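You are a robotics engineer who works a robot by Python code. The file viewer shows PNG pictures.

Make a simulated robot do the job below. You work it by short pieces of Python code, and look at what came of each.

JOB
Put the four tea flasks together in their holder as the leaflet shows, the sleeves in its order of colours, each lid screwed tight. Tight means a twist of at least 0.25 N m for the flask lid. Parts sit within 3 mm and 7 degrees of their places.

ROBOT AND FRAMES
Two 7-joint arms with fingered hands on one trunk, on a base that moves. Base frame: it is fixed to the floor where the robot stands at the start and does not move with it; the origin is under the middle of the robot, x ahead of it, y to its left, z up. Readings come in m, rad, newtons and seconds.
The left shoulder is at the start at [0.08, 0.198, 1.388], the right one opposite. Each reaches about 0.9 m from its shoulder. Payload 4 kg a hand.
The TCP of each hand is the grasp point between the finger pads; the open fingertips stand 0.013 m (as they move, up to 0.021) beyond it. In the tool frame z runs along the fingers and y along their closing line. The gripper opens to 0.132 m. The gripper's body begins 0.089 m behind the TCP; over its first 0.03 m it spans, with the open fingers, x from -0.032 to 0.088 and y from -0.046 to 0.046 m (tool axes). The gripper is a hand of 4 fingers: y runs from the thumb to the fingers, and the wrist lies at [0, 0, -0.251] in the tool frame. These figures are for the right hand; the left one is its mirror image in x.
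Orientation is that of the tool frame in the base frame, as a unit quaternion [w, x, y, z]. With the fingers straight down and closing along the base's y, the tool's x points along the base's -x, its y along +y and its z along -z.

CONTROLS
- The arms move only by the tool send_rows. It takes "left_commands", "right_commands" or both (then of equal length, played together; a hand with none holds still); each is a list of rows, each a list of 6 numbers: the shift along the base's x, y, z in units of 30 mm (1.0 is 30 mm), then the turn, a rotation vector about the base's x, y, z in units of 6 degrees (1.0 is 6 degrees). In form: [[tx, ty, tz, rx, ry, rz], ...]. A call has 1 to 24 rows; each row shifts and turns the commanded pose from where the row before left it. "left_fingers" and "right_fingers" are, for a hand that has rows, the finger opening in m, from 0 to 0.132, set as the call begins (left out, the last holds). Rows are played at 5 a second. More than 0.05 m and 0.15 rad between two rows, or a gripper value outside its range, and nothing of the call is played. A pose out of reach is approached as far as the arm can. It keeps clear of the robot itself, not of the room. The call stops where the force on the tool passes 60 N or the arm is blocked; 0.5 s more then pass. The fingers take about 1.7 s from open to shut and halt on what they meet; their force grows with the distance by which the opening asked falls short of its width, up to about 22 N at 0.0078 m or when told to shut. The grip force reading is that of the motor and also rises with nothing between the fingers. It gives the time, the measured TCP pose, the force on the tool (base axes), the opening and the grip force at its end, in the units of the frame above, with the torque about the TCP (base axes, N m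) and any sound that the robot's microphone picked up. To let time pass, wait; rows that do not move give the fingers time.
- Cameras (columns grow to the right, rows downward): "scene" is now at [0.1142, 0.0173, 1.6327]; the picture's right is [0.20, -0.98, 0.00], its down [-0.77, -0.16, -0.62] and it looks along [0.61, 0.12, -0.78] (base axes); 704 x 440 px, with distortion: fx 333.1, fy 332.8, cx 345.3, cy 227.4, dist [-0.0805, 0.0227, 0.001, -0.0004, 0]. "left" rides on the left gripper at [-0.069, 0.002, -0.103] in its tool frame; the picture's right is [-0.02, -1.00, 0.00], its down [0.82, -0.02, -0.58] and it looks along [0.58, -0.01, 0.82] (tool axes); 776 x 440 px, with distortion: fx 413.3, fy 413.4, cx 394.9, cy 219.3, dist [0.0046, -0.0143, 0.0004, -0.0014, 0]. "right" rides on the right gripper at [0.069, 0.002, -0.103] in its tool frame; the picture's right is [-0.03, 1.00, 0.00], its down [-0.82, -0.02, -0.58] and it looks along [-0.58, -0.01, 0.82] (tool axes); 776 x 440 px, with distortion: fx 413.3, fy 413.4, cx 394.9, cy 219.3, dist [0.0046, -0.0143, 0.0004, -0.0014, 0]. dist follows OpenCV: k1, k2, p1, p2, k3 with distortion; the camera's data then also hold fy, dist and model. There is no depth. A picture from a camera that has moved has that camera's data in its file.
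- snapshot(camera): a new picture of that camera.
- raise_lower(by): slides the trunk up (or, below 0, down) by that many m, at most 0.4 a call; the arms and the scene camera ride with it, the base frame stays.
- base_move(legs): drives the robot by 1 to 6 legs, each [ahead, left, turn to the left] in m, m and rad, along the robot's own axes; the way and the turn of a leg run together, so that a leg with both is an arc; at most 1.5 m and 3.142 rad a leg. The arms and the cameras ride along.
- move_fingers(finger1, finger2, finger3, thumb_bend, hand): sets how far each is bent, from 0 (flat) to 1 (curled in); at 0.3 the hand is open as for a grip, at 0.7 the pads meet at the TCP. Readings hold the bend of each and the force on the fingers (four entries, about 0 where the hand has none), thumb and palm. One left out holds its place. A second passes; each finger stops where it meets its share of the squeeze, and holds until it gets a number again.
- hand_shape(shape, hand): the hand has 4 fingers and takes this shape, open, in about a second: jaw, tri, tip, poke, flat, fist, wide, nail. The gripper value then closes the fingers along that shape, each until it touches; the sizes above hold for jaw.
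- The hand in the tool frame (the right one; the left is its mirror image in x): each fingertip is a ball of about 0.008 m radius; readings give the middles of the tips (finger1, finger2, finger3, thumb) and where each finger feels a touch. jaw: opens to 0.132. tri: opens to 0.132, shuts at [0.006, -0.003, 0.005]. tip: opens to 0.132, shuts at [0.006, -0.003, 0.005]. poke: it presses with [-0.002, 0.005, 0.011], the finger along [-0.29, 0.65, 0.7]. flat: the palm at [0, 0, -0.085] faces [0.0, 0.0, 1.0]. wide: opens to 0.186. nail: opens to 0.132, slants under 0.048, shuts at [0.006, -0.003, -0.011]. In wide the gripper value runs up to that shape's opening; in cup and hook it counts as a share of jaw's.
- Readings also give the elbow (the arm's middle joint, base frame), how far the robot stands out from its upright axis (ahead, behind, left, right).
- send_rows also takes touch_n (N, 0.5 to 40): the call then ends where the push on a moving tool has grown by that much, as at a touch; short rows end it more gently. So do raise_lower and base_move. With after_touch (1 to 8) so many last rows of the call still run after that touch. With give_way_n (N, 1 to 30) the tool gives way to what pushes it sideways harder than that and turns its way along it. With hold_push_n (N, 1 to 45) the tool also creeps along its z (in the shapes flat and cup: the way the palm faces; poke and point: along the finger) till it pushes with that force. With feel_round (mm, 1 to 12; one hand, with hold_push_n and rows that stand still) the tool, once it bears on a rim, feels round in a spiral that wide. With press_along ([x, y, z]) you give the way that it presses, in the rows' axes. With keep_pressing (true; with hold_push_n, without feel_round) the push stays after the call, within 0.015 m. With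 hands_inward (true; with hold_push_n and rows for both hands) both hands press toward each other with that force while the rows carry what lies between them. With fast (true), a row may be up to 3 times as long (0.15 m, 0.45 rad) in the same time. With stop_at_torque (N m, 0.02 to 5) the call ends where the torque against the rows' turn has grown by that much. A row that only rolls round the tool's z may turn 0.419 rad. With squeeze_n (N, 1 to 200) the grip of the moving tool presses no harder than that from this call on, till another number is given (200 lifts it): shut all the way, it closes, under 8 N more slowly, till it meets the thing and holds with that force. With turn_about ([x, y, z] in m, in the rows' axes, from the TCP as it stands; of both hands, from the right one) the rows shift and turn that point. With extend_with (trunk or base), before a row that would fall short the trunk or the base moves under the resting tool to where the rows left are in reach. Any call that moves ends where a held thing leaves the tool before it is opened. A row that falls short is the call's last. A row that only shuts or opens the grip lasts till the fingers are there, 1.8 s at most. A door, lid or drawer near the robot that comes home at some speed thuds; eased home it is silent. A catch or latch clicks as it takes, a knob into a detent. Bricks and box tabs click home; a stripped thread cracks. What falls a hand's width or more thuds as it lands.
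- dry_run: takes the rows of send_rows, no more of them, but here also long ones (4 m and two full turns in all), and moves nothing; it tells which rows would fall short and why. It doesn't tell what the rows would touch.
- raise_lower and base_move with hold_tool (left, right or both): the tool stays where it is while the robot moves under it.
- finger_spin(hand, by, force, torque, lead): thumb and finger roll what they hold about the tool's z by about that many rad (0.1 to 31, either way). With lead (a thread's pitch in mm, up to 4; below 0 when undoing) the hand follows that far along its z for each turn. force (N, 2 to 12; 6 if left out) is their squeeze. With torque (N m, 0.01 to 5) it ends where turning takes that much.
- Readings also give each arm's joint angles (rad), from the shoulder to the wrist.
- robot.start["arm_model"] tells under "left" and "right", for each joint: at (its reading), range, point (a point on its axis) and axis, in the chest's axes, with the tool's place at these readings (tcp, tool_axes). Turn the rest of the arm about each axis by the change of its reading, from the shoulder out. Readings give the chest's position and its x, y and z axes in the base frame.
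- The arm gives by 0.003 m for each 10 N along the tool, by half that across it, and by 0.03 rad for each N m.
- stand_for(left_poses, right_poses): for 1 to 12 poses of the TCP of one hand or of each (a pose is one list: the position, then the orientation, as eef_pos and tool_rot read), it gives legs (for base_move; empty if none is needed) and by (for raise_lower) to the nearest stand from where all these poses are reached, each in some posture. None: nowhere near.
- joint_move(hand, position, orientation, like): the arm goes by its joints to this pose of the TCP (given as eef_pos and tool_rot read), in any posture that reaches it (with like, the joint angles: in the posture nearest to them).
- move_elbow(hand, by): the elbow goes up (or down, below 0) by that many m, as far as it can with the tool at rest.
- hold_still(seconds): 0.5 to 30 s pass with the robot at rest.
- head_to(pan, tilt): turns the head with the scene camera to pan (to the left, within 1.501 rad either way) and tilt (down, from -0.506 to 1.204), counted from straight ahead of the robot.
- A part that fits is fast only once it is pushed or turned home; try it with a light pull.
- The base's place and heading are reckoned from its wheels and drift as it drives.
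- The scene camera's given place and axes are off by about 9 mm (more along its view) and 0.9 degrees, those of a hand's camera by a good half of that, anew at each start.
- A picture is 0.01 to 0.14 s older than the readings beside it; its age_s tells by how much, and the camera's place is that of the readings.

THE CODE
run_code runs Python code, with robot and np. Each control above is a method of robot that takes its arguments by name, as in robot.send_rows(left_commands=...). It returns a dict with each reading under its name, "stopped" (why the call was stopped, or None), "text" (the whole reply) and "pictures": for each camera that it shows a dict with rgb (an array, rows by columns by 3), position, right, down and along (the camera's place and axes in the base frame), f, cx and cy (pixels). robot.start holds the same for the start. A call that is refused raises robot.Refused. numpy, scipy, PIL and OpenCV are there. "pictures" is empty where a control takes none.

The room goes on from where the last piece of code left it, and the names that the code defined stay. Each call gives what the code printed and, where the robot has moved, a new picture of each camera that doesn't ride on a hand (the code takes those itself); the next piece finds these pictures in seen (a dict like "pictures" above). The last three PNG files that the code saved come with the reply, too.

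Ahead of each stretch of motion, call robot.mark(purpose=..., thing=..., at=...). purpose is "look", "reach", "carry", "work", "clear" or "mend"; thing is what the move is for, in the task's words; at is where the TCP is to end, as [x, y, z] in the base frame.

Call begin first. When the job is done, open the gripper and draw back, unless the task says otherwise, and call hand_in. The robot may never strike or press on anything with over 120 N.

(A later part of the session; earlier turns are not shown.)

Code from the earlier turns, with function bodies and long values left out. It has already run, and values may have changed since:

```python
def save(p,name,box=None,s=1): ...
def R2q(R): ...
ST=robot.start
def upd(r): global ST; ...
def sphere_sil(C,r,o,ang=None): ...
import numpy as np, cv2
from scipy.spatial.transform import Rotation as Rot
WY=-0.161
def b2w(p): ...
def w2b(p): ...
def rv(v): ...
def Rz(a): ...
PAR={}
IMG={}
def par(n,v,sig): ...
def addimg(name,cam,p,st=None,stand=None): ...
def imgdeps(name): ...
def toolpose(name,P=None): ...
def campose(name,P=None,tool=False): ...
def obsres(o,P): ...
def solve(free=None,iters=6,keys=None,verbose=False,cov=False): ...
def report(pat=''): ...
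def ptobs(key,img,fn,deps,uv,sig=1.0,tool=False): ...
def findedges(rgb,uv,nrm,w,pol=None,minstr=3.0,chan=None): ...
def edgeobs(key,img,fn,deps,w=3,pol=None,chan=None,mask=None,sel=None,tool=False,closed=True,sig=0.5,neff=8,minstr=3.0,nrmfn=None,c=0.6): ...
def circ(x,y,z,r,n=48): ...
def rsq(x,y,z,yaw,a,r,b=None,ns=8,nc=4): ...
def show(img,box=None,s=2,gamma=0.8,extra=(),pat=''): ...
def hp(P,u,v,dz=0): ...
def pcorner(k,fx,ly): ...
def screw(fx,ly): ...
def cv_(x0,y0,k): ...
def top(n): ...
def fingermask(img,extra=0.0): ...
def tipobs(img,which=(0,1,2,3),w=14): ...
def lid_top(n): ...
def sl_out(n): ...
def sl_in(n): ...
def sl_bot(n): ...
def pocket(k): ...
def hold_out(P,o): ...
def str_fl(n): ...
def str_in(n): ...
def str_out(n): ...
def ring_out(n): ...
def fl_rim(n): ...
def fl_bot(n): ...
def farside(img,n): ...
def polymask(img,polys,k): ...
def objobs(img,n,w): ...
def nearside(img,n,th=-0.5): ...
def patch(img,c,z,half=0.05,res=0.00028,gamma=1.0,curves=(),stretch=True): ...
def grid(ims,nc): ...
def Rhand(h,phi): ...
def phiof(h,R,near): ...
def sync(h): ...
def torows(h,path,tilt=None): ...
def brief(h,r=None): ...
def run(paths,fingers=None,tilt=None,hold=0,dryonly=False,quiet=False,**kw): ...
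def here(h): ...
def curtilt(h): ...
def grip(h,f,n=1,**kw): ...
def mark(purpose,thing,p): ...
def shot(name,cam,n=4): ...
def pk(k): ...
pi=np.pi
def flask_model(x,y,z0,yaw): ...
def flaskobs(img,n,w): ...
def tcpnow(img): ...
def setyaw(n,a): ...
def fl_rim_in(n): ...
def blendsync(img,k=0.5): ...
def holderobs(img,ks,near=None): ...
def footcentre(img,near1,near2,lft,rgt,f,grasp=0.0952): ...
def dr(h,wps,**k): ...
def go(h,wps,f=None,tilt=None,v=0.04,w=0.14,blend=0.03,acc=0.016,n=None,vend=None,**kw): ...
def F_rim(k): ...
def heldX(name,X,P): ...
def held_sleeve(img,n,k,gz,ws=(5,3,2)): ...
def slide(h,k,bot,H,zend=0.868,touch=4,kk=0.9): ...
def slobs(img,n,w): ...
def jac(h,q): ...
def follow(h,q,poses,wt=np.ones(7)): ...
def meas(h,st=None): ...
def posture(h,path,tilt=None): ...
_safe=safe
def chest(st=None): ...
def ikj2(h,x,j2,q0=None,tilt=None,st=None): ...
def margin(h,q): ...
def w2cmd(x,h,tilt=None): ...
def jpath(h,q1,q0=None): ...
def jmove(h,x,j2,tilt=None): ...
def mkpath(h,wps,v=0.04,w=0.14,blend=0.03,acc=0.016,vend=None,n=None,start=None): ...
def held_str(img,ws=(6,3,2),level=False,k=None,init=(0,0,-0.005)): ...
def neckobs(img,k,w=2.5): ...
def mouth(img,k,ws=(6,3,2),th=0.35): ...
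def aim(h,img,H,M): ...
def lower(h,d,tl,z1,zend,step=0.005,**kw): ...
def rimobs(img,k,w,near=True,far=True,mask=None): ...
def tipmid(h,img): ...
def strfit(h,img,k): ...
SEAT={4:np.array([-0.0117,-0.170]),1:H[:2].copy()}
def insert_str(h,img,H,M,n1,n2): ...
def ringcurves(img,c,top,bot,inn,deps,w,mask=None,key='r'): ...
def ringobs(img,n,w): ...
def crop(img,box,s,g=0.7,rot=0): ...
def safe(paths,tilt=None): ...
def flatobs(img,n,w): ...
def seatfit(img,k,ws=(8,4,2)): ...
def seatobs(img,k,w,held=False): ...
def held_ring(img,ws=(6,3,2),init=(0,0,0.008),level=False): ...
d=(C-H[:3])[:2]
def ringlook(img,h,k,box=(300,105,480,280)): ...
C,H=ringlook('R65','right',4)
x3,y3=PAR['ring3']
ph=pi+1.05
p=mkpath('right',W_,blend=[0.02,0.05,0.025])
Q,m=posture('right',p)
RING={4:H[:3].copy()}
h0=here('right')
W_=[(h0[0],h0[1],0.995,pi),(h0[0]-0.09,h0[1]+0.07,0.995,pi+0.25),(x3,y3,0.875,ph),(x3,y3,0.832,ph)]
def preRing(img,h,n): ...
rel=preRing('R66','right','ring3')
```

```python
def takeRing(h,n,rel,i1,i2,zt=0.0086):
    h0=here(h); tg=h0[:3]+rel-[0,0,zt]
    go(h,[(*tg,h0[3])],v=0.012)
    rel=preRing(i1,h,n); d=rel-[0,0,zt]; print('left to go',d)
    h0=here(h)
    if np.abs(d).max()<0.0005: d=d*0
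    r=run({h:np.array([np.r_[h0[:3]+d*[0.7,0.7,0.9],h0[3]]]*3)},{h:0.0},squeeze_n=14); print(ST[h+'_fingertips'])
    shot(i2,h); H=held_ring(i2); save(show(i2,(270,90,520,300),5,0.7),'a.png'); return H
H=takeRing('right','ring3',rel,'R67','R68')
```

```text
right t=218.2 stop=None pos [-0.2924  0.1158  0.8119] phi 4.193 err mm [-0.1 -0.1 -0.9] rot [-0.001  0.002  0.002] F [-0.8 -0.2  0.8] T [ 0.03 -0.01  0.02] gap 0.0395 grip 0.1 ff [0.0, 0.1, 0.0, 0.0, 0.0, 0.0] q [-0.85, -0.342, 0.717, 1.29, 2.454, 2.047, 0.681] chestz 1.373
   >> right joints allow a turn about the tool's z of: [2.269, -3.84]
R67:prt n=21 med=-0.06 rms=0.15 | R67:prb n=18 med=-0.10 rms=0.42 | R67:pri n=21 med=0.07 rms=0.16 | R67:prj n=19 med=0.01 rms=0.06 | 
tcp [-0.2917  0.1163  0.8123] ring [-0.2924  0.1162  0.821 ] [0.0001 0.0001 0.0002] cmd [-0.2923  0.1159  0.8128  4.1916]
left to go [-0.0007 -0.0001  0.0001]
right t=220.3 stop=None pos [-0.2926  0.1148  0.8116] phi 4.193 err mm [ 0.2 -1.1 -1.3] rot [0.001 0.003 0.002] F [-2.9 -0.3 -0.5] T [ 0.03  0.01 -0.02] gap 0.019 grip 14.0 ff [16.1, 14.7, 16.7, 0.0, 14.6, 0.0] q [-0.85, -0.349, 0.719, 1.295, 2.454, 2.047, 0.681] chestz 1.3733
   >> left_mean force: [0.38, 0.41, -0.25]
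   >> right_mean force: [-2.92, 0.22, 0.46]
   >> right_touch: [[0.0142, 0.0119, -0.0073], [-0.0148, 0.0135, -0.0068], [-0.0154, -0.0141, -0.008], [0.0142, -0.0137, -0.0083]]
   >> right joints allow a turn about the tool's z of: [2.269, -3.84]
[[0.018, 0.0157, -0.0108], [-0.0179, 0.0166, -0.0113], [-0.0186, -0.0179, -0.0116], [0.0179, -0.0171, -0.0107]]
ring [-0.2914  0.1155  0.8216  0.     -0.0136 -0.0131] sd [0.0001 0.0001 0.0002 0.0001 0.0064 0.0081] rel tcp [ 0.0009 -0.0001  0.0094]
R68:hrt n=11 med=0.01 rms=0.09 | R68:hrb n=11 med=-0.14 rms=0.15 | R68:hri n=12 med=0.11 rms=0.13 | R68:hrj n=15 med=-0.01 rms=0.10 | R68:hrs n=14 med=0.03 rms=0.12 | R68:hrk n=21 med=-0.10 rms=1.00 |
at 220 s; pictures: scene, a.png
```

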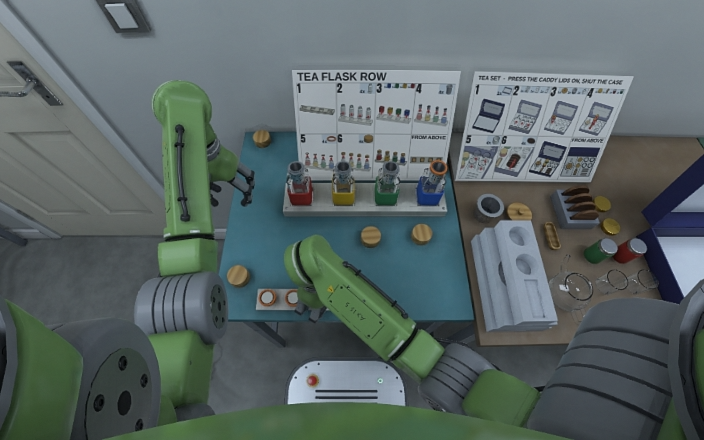

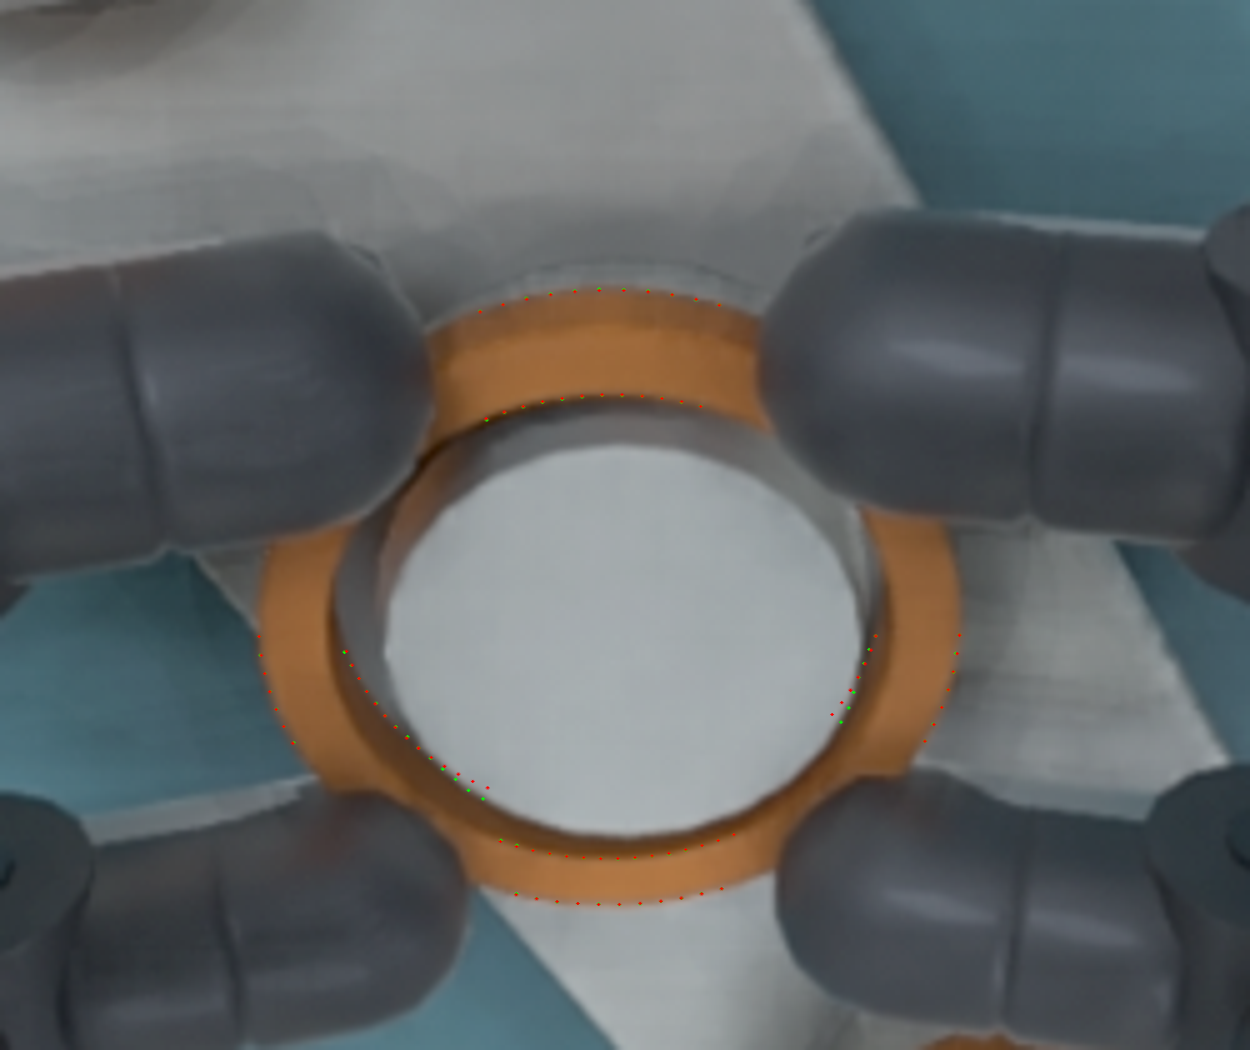

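```python
def carryRing(h,k,H,img,via,ph=None):
    h0=here(h); t=toolpose(img)[0]; off=H[:3]-t; ph=h0[3] if ph is None else ph
    a=ph-h0[3]; o2=np.array([[np.cos(a),-np.sin(a)],[np.sin(a),np.cos(a)]])@off[:2]
    tx,ty=np.array(SEAT[k])-o2; z=0.9648+0.0065+0.0047-off[2]
    W=[(h0[0],h0[1],h0[2]+0.035,h0[3]),(tx+via[0],ty+via[1],0.984,ph),(tx,ty,0.984,ph),(tx,ty,z,ph)]
    mark('carry','ring for flask %d'%k,(tx,ty,z-0.011))
    return go(h,W,blend=[0.02,0.04,0.012])
r=carryRing('right',3,H,'R68',(-0.07,0.035))
C,H=ringlook('R69','right',3)
```

```text
right t=224.0 stop=None pos [-0.0127 -0.0541  0.9644] phi 4.193 err mm [-0.5 -0.6 -2.2] rot [0.001 0.003 0.002] F [ 0.2  0.1 -0.3] T [ 0.    0.04 -0.02] gap 0.0184 grip 13.7 ff [20.5, 18.9, 22.6, 0.0, 17.6, 0.0] q [-0.176, 0.267, 0.846, 0.737, 2.271, 2.344, -0.176] chestz 1.3732
   >> right_touch: [[0.0155, 0.012, -0.0081], [-0.0157, 0.0132, -0.0073], [-0.0153, -0.0149, -0.0079], [0.0144, -0.0135, -0.0084]]
   >> right joints allow a turn about the tool's z of: [3.316, -2.967]
[-0.0128 -0.0537  0.9652]
ring [-0.0117 -0.0538  0.9743  0.     -0.0084 -0.0165] sd [0.0002 0.0002 0.0004 0.0001 0.008  0.0088] rel tcp [ 0.0011 -0.      0.0091]
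R69:hrt n=11 med=0.07 rms=0.08 | R69:hrb n=11 med=-0.19 rms=0.20 | R69:hri n=11 med=0.19 rms=0.19 | R69:hrj n=15 med=0.05 rms=0.11 | R69:hrs n=7 med=0.09 rms=0.19 | R69:hrk n=39 med=-0.35 rms=0.54 | 
collar [-0.0124 -0.0546  0.9645] [0.0003 0.0005 0.0007]
R69:ci n=58 med=-0.05 rms=0.42 | R69:cf n=13 med=0.11 rms=0.15 | 
offset mm [-0.732  -0.8342 -5.1606]
at 224 s; pictures: scene, a.png
```

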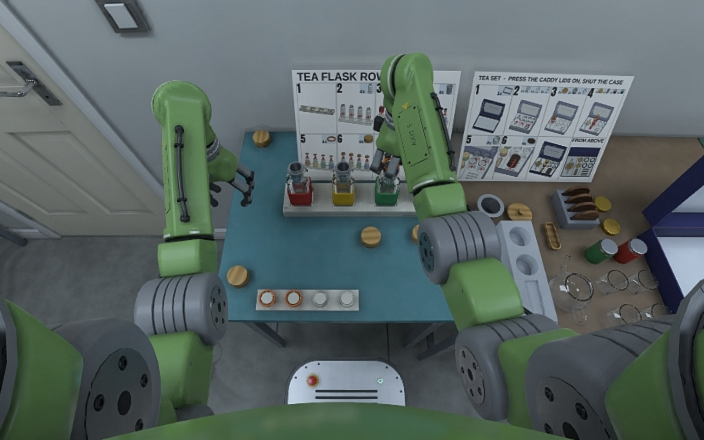

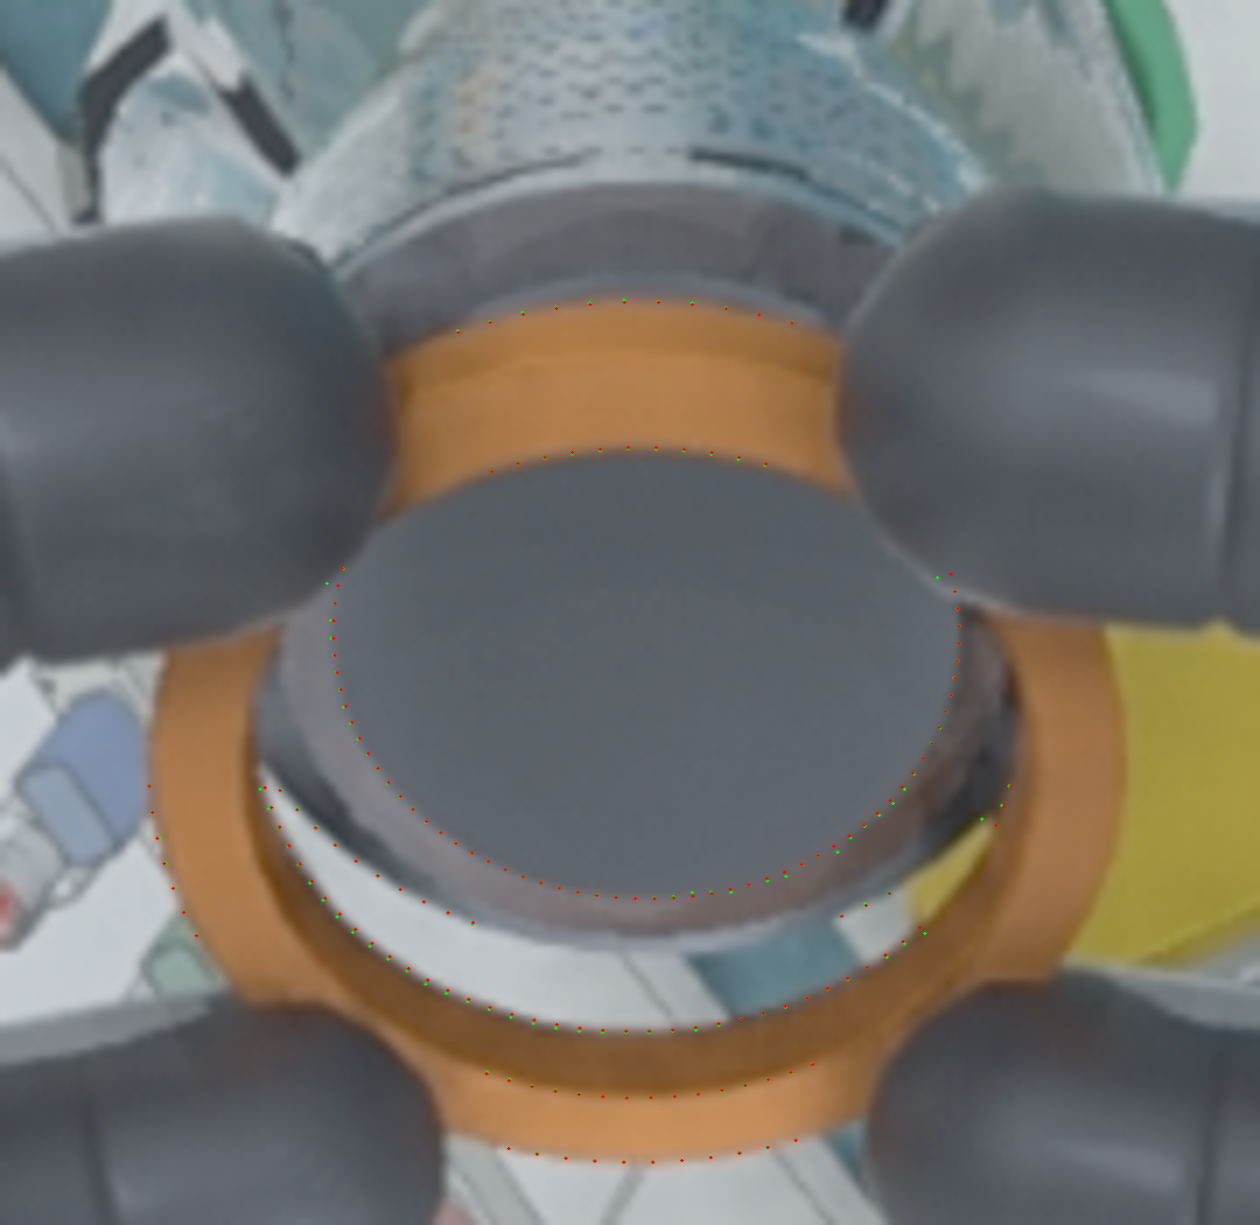

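```python
def setRing(h,k,C,H,img,extra=0.0036):
    h0=here(h); o=C-H[:3]+[0,0,0.0047]; d=o[:2]
    r=lower(h,d,curtilt(h),h0[2]-max(0,-o[2]-0.004),h0[2]+o[2]-extra,step=0.002,touch_n=3)
    return ringlook(img,h,k)
C,H=setRing('right',3,C,H,'R70')
```

```text
right t=226.1 stop=None pos [-0.0127 -0.0534  0.9573] phi 4.193 err mm [ 0.3  1.  -0.6] rot [0.    0.    0.002] F [-1.4 -0.1 -0.2] T [ 0.   -0.03 -0.01] gap 0.0184 grip 13.8 ff [20.7, 19.3, 22.8, 0.0, 17.8, 0.0] q [-0.176, 0.267, 0.824, 0.744, 2.288, 2.32, -0.161] chestz 1.3732
   >> right_touch: [[0.0147, 0.0117, -0.0079], [-0.0151, 0.0127, -0.0065], [-0.0148, -0.015, -0.0078], [0.0143, -0.0141, -0.008]]
   >> right joints allow a turn about the tool's z of: [3.316, -2.967]
[-0.0127 -0.0536  0.9571]
ring [-0.0115 -0.0536  0.966   0.     -0.0067 -0.0254] sd [0.0002 0.0002 0.0004 0.0001 0.0086 0.0093] rel tcp [0.0012 0.     0.0089]
R70:hrt n=11 med=0.07 rms=0.13 | R70:hrb n=11 med=-0.16 rms=0.23 | R70:hri n=11 med=0.13 rms=0.16 | R70:hrj n=15 med=-0.03 rms=0.12 | R70:hrs n=7 med=0.21 rms=0.27 | R70:hrk n=17 med=-0.76 rms=1.27 | 
collar [-0.0115 -0.054   0.9666] [0.0002 0.0002 0.0004]
R70:ci n=53 med=-0.19 rms=1.09 | R70:co n=10 med=0.00 rms=0.73 | 
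offset mm [ 0.0127 -0.3904  5.2556]
at 226 s; pictures: scene, a.png
```

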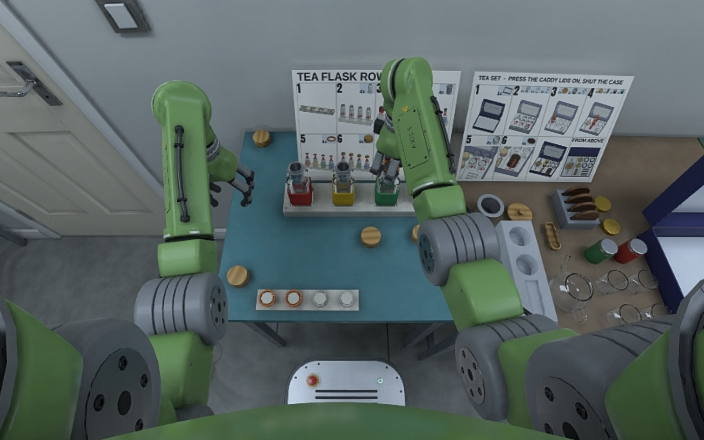

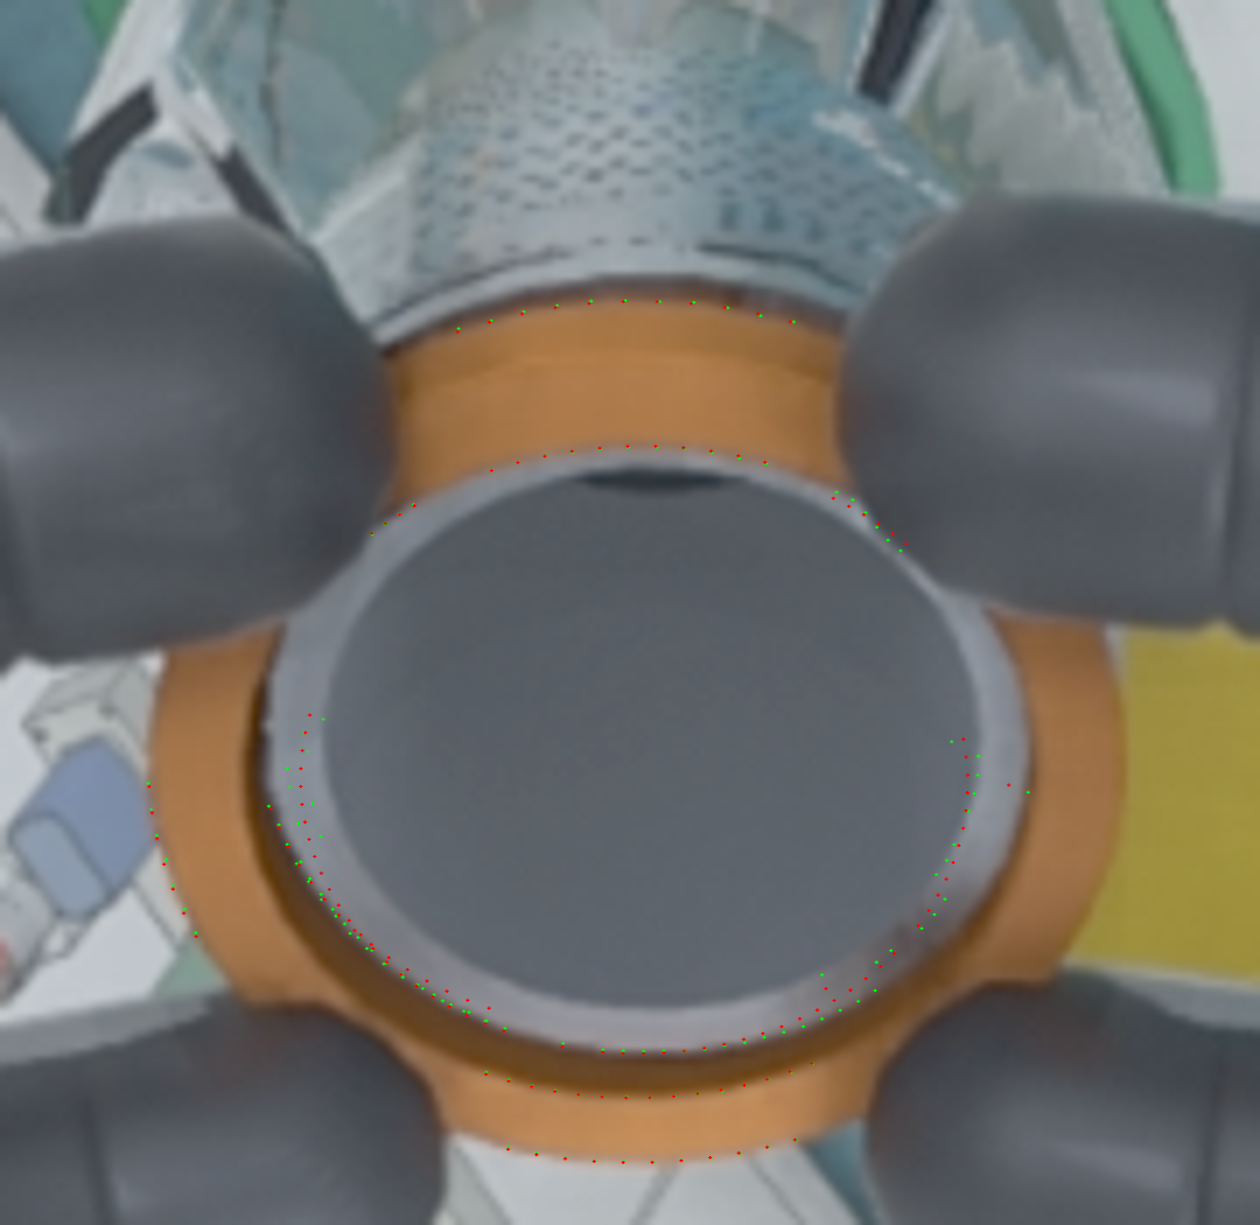

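```python
def seated(img,h,k,box=(300,105,480,280)):
    shot(img,h); t=toolpose(img)[0]; H=held_ring(img,init=tuple(np.r_[SEAT[k],0.9655]-t),ws=(8,4,2))
    nm='C_'+img; par(nm,H[:3]-[0,0,0.0005],np.array([.002,.002,.002]))
    for w in (4,2): edgeobs('ci',img,lambda P,o:circ(*P[nm],P['SH'][0],96),[nm],w,pol=1,minstr=1.0,mask=False); solve(free=[nm],iters=4)
    print('collar',PAR[nm],'ring top over collar top mm',(H[:3]-PAR[nm])*1e3); report(img+':c'); RING[k]=H[:3].copy()
    save(show(img,box,7,0.6,pat=img+':'),'a.png'); return H
h0=here('right'); mark('clear','ring for flask 3',h0[:3])
r=grip('right',0.040)
H=seated('R71','right',3)
```

```text
right t=227.7 stop=None pos [-0.0128 -0.0535  0.9574] phi 4.193 err mm [ 0.2  1.  -0.5] rot [0.    0.    0.002] F [ 0.5  0.4 -0.9] T [-0.03 -0.    0.03] gap 0.0407 grip 0.2 ff [0.1, 0.0, 0.0, 0.1, 0.1, 0.1] q [-0.176, 0.267, 0.824, 0.744, 2.288, 2.32, -0.161] chestz 1.3732
   >> left_mean force: [-0.15, -0.03, -0.02]
   >> right_mean force: [-0.11, 0.06, 0.1]
   >> right joints allow a turn about the tool's z of: [3.316, -2.967]
ring [-0.0117 -0.0539  0.9649  0.      0.0017  0.0002] sd [0.0001 0.0001 0.0002 0.0001 0.0064 0.0066] rel tcp [ 0.0011 -0.0003  0.0077]
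R71:hrt n=44 med=0.01 rms=0.14 | R71:hrb n=36 med=-0.10 rms=0.51 | R71:hri n=42 med=0.06 rms=0.20 | R71:hrj n=39 med=-0.02 rms=0.16 | R71:hrs n=14 med=-0.01 rms=0.14 | 
collar [-0.0123 -0.0539  0.964 ] ring top over collar top mm [ 0.5968 -0.0699  0.8625]
R71:ci n=96 med=-0.00 rms=0.07 |
at 228 s; pictures: scene, a.png
```

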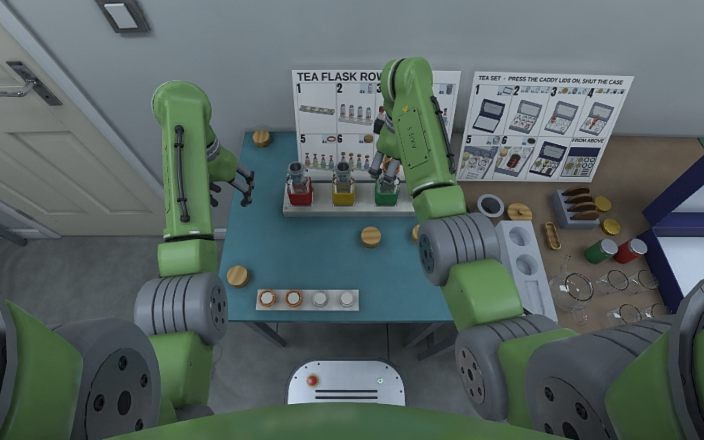

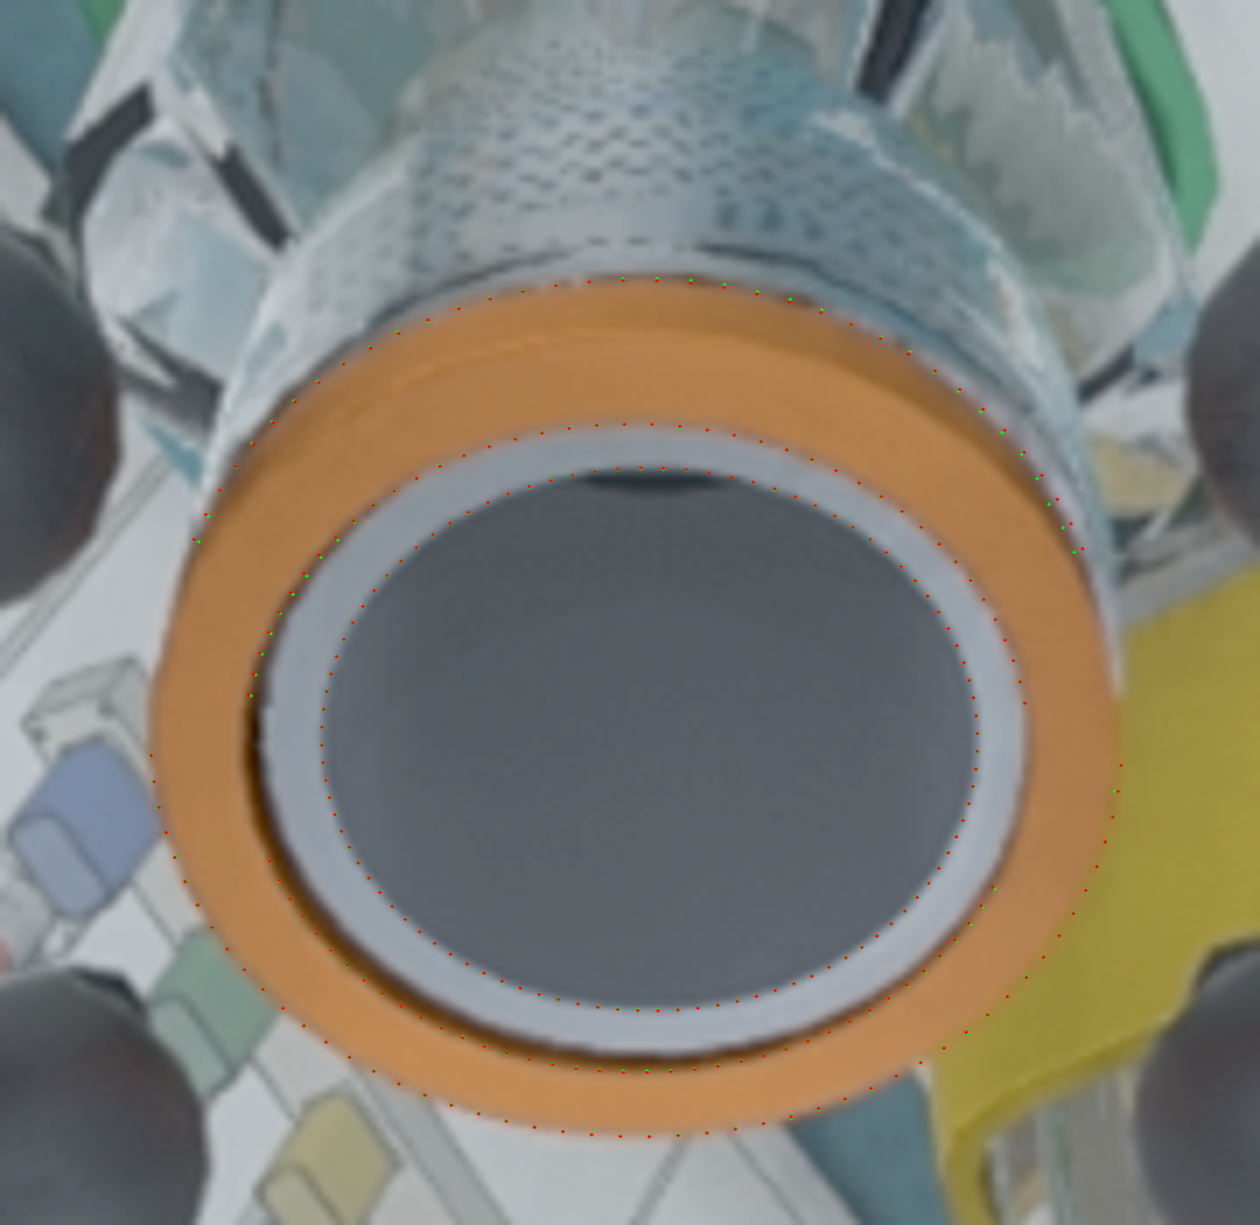

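```python
blendsync('R71',0.5); hr=here('right'); hl=here('left'); print(hl)
x2,y2=PAR['ring2']; phl=-pi+1.05
WL=[(x2+0.02,y2+0.015,0.89,phl),(x2,y2,0.865,phl),(x2,y2,0.832,phl)]
WL=[(x2,y2,0.875,phl),(x2,y2,0.832,phl)]
WR=[(hr[0],hr[1],1.0,hr[3]),(PAR['lid4'][0]-0.005,PAR['lid4'][1],1.0,pi+0.6)]
pl=mkpath('left',WL,blend=0.025); pr=mkpath('right',WR,blend=0.02); n=max(len(pl),len(pr)); print(len(pl),len(pr))
pl=mkpath('left',WL,blend=0.025,n=n); pr=mkpath('right',WR,blend=0.02,n=n)
for h,p in (('left',pl),('right',pr)):
    Q,m=posture(h,p); print(h,m,Q[-1])
safe({'left':pl,'right':pr})
for tgt in [(*PAR['ring1'],0.812,phl),(*PAR['lid2'][:2],0.82,-2.0),(*PAR['lid2'][:2],0.82,-pi)]:
    p=mkpath('left',[(tgt[0],tgt[1],0.875,tgt[3]),tgt]); Q,m=posture('left',p); print(tgt,m,Q[-1])
```

```text
tcp [-0.0128 -0.0536  0.9572] dev mm [ 0.2  0.8 -0.7]
[-0.11    0.31    0.995  -3.1416]
13 10
Traceback (most recent call last):
  File "code108", line 9, in <module>
    Q,m=posture(h,p); print(h,m,Q[-1])
        ~~~~~~~^^^^^
  File "code46", line 15, in posture
    c,Rc=chest(); q=np.array(ST[h+'_joint angles']); p0,R0_=fk(h,q); pm,Rm=meas(h); off=p0-Rc.T@(pm-c)
         ~~~~~^^
  File "code47", line 3, in chest
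    st=st or ST; return b2w(st['chest position']), WR.T@np.array(st['chest axes']).T
                        ~~~^^^^^^^^^^^^^^^^^^^^^^
ValueError: matmul: Input operand 1 has a mismatch in its core dimension 0, with gufunc signature (n?,k),(k,m?)->(n?,m?) (size 2 is different from 3)
at 228 s; pictures: none, as the robot has not moved
```

```python
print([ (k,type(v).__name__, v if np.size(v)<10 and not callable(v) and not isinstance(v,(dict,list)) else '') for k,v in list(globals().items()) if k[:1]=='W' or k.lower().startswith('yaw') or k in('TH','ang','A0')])
import dis
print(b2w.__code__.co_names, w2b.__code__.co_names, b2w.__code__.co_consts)
users=[k for k,v in list(globals().items()) if hasattr(v,'__code__') and ('WL' in v.__code__.co_names or 'WR' in v.__code__.co_names)]; print(users)
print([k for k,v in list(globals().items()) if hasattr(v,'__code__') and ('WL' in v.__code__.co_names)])
for im in ('R71','R70','L44'):
    v=IMG[im]; q=v['st'][v['cam']+'_tool_rot']; Rb=Rot.from_quat([q[1],q[2],q[3],q[0]]).as_matrix(); print(Rot.from_matrix(Rb@v['R'].T).as_rotvec(), v['t'], v['st'][v['cam']+'_eef_pos'])
```

```text
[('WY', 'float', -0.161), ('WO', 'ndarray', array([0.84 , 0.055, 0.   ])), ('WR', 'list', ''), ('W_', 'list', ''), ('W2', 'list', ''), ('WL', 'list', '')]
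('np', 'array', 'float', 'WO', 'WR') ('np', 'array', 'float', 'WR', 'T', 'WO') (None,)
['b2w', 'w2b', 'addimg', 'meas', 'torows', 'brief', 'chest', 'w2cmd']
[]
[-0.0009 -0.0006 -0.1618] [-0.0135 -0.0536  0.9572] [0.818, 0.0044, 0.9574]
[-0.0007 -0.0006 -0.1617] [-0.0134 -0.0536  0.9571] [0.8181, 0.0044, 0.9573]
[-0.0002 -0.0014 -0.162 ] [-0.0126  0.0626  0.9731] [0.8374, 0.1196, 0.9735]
at 228 s; pictures: none, as the robot has not moved
```

```python
WPR=WR; WPL=WL
WR=Rot.from_rotvec([0,0,WY]).as_matrix()
print(meas('right')[0],'should be [-0.0128 -0.0535 0.9574]')
for h,p in (('left',pl),('right',pr)):
    Q,m=posture(h,p); print(h,m,Q[-1])
safe({'left':pl,'right':pr})
for tgt in [(*PAR['ring1'],0.812,phl),(*PAR['lid2'][:2],0.82,-2.0),(*PAR['lid2'][:2],0.82,-pi)]:
    p=mkpath('left',[(tgt[0],tgt[1],0.875,tgt[3]),tgt]); Q,m=posture('left',p); print(tgt,m,Q[-1])
```

```text
[-0.0128 -0.0535  0.9574] should be [-0.0128 -0.0535 0.9574]
left -0.006399616912442674 [-0.3054 -1.0493  1.3296  1.237   0.5779 -1.8341  0.3631]
right 0.020332282550517715 [ 0.0067 -0.3537  1.3529  1.0135  1.9957  2.6965 -0.1821]
Traceback (most recent call last):
  File "code110", line 6, in <module>
    safe({'left':pl,'right':pr})
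    ~~~~^^^^^^^^^^^^^^^^^^^^^^^^
  File "code86", line 5, in safe
    if m<min(-0.006,m0-0.002): raise RuntimeError('near trunk %s %.3f %s'%(h,m,Q[-1]))
                               ^^^^^^^^^^^^^^^^^^^^^^^^^^^^^^^^^^^^^^^^^^^^^^^^^^^^^^^
RuntimeError: near trunk left -0.006 [-0.3054 -1.0493  1.3296  1.237   0.5779 -1.8341  0.3631]
at 228 s; pictures: scene
```

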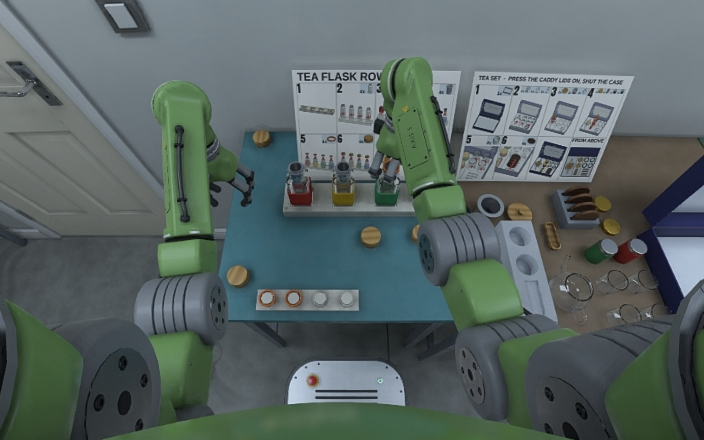

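```python
def mlist(h,W,**k):
    p=mkpath(h,W,**k); Q,m=posture(h,p); ms=[margin(h,q) for q in Q]; i=int(np.argmin(ms)); print('n',len(p),'min %.4f at'%ms[i],np.round(p[i],3),np.round(Q[i][:4],2),'end %.4f'%ms[-1],np.round(Q[-1],2))
mlist('left',WPL,blend=0.025)
mlist('left',[(-0.17,0.21,0.93,-pi+0.6),(x2,y2,0.87,phl),(x2,y2,0.812,phl)],blend=0.03)
mlist('left',[(-0.17,0.21,0.93,-pi-0.6),(x2,y2,0.87,-pi-1.05),(x2,y2,0.812,-pi-1.05)],blend=0.03)
x1,y1=PAR['ring1']
for ph in (phl,-pi-1.5):
    mlist('left',[(-0.17,0.24,0.92,ph),(x1,y1,0.86,ph),(x1,y1,0.812,ph)],blend=0.03)
for ph in (-1.0,-2.0,-pi,-4.2):
    mlist('left',[(-0.17,0.30,0.90,ph),(*PAR['lid2'][:2],0.86,ph),(*PAR['lid2'][:2],0.82,ph)],blend=0.03)
print(ST['left_joint angles'])
```

```text
n 13 min -0.0064 at [-0.156  0.277  0.965 -2.878] [ 0.07 -0.58  1.5   0.97] end 0.0196 [-0.31 -1.05  1.33  1.24  0.58 -1.83  0.36]
n 15 min -0.0044 at [-0.171  0.215  0.932 -2.562] [-0.1  -0.66  1.49  0.97] end 0.0187 [-0.31 -1.01  1.29  1.19  0.55 -1.77  0.33]
n 15 min -0.0048 at [-0.171  0.215  0.932 -3.722] [-0.1  -0.56  1.26  1.17] end 0.0206 [-0.31 -0.78  0.87  1.53  0.64 -1.97 -1.67]
n 18 min -0.0042 at [-0.14   0.275  0.957 -2.616] [ 0.06 -0.51  1.49  0.88] end 0.0026 [-0.03 -1.04  1.26  1.25  0.55 -1.77  0.06]
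n 21 min -0.0006 at [-0.197  0.241  0.907 -4.642] [-0.03 -0.52  0.98  1.45] end 0.0029 [-0.03 -0.7   0.66  1.7   0.68 -2.03 -2.36]
n 24 min -0.0323 at [-0.236  0.324  0.837 -1.   ] [ 0.25 -0.9   1.47  0.94] end -0.0315 [ 0.25 -0.86  1.42  0.92  0.55 -1.77  0.87]
n 16 min -0.0301 at [-0.236  0.324  0.84  -2.   ] [ 0.25 -0.82  1.29  1.11] end -0.0293 [ 0.25 -0.78  1.24  1.09  0.59 -1.87 -0.09]
n 10 min -0.0265 at [-0.235  0.323  0.843 -3.142] [ 0.25 -0.7   1.07  1.31] end -0.0227 [ 0.25 -0.67  1.01  1.29  0.65 -1.98 -1.17]
n 15 min -0.0112 at [-0.228  0.321  0.86  -4.2  ] [ 0.23 -0.58  0.89  1.48] end -0.0065 [ 0.25 -0.55  0.77  1.47  0.71 -2.08 -2.17]
[0.138, -0.314, 1.422, 0.831, 0.99, -2.508, -0.716]
at 228 s; pictures: none, as the robot has not moved
```

```python
def safe(paths,tilt=None):
    _safe(paths,tilt)
    for h,p in paths.items():
        Q,m=posture(h,p,(tilt or {}).get(h)); m0=margin(h,np.array(ST[h+'_joint angles']))
        if m<min(-0.012,m0-0.002): raise RuntimeError('near trunk %s %.3f %s'%(h,m,Q[-1]))
phl=-pi-1.05
WPL=[(x2,y2,0.875,phl),(x2,y2,0.832,phl)]
mlist('left',WPL,blend=0.025)
pl=mkpath('left',WPL,blend=0.025); pr=mkpath('right',WPR,blend=0.02); n=max(len(pl),len(pr))
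pl=mkpath('left',WPL,blend=0.025,n=n); pr=mkpath('right',WPR,blend=0.02,n=n)
safe({'left':pl,'right':pr})
mark('reach','ring for flask 2',(x2,y2,0.812))
r=upd(robot.hand_shape(shape='nail',hand='left'))
r=run({'left':pl,'right':pr},{'left':0.040},squeeze_n=200)
rel=preRing('L72','left','ring2'); print(rel, ST['left_fingertips'])
```

```text
n 13 min -0.0059 at [-0.156  0.277  0.965 -3.405] [ 0.07 -0.53  1.4   1.06] end 0.0209 [-0.31 -0.81  0.91  1.56  0.68 -2.04 -1.63]
left t=232.4 stop=None pos [-0.2902  0.1811  0.8301] phi -4.190 err mm [ 1.6  0.9 -1.9] rot [ 0.002 -0.001  0.002] F [-0.6 -0.1  0. ] T [ 0.   -0.01  0.04] gap 0.0395 grip 0.0 ff [0.1, 0.0, 0.1, 0.0, 0.0, 0.0] q [-0.298, -0.794, 0.887, 1.562, 0.675, -2.03, -1.641] chestz 1.373
   >> left joints allow a turn about the tool's z of: [1.396, -4.712]
   >> right joints allow a turn about the tool's z of: [3.316, -2.967]
right t=232.4 stop=None pos [-0.1251 -0.1447  1.    ] phi 3.746 err mm [-0.4  1.5  0. ] rot [0.    0.    0.004] F [ 0.8 -0.2 -1.1] T [-0.01 -0.01 -0.02] gap 0.0408 grip 0.0 ff [0.1, 0.1, 0.1, 0.0, 0.0, 0.1] q [0.005, -0.377, 1.412, 0.949, 2.059, 2.621, -0.122] chestz 1.373
   >> left joints allow a turn about the tool's z of: [1.396, -4.712]
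   >> right joints allow a turn about the tool's z of: [3.316, -2.967]
L72:prt n=22 med=0.01 rms=0.20 | L72:prb n=20 med=0.01 rms=0.72 | L72:pri n=21 med=-0.03 rms=0.13 | L72:prj n=20 med=0.02 rms=0.11 | 
tcp [-0.2909  0.1815  0.83  ] ring [-0.2918  0.1805  0.8209] [0.0001 0.0001 0.0002] cmd [-0.2918  0.1802  0.832  -4.1916]
[-0.0008 -0.001  -0.0091] [[-0.0178, 0.0282, -0.0112], [0.0176, 0.0274, -0.0107], [0.0181, -0.0285, -0.011], [-0.0181, -0.0278, -0.0111]]
at 232 s; pictures: scene, a.png
```

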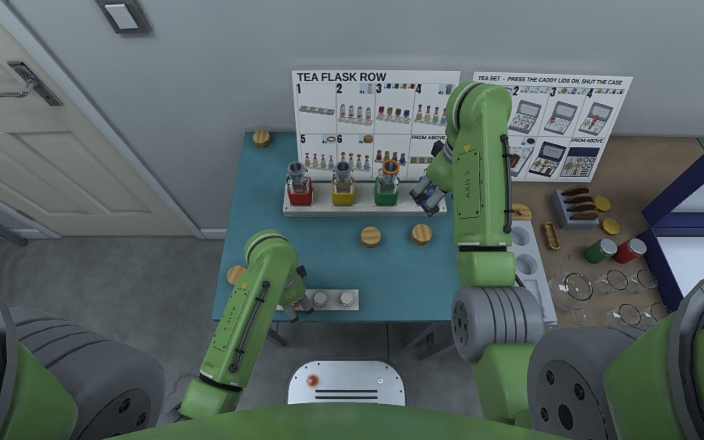

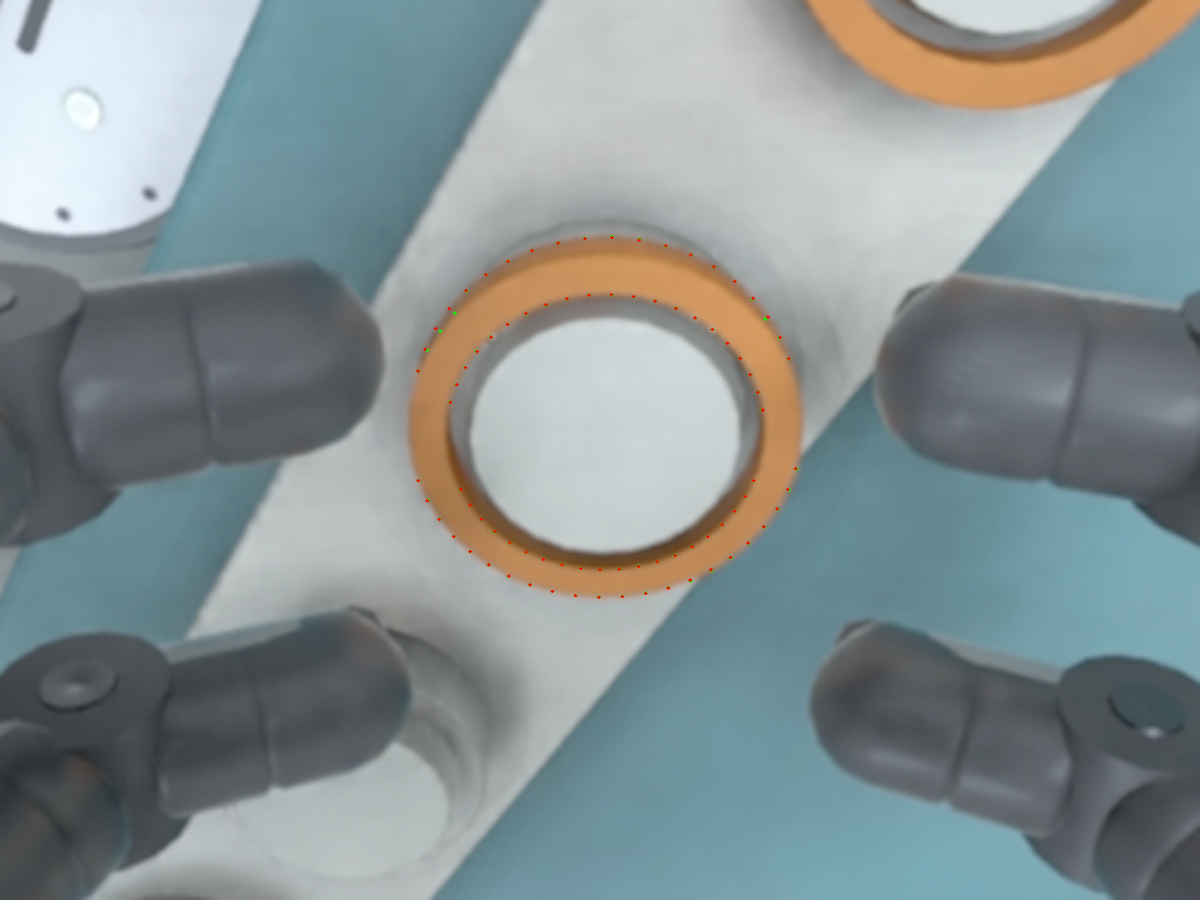

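```python
H=takeRing('left','ring2',rel,'L73','L74',zt=0.0084)
```

```text
left t=233.3 stop=None pos [-0.2909  0.1804  0.8126] phi -4.190 err mm [ 1.7  1.2 -1.9] rot [ 0.002 -0.001  0.002] F [-0.4  0.4 -0.3] T [ 0.01 -0.01 -0.02] gap 0.0398 grip 0.1 ff [0.1, 0.0, 0.0, 0.0, 0.1, 0.0] q [-0.304, -0.768, 0.845, 1.534, 0.642, -1.967, -1.667] chestz 1.373
   >> left joints allow a turn about the tool's z of: [1.396, -4.712]
L73:prt n=22 med=-0.09 rms=0.21 | L73:prb n=19 med=0.02 rms=0.42 | L73:pri n=20 med=0.04 rms=0.13 | L73:prj n=20 med=0.06 rms=0.11 | 
tcp [-0.2909  0.18    0.8127] ring [-0.2919  0.1804  0.8204] [0.0001 0.0001 0.0001] cmd [-0.2926  0.1792  0.8145 -4.1916]
left to go [-0.0009  0.0004 -0.0006]
left t=235.0 stop=None pos [-0.2919  0.1807  0.8112] phi -4.188 err mm [ 1.4  1.3 -2.7] rot [-0.001 -0.002  0.004] F [-0.1  0.1  0.2] T [-0.01  0.02 -0.01] gap 0.0193 grip 14.4 ff [17.4, 14.0, 16.8, 0.0, 14.0, 0.0] q [-0.307, -0.77, 0.843, 1.536, 0.641, -1.963, -1.669] chestz 1.373
   >> left_mean force: [0.26, -0.16, -0.1]
   >> left_touch: [[-0.0152, 0.0131, -0.0074], [0.0149, 0.0105, -0.0089], [0.0159, -0.0143, -0.0075], [-0.0151, -0.0147, -0.0079]]
   >> right_mean force: [-0.35, -0.11, 0.03]
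   >> left joints allow a turn about the tool's z of: [1.396, -4.712]
[[-0.0183, 0.0154, -0.0123], [0.0186, 0.0151, -0.0114], [0.0184, -0.017, -0.0119], [-0.0196, -0.0192, -0.0127]]
ring [-0.292   0.1818  0.822   0.      0.0046  0.0076] sd [0.0001 0.0001 0.0002 0.0001 0.0056 0.0072] rel tcp [0.0002 0.0014 0.0097]
L74:hrt n=9 med=0.03 rms=0.12 | L74:hrb n=13 med=-0.04 rms=0.13 | L74:hri n=14 med=0.05 rms=0.07 | L74:hrj n=15 med=0.06 rms=0.15 | L74:hrs n=14 med=0.04 rms=0.09 | L74:hrk n=22 med=-0.11 rms=0.97 |
at 235 s; pictures: scene, a.png
```

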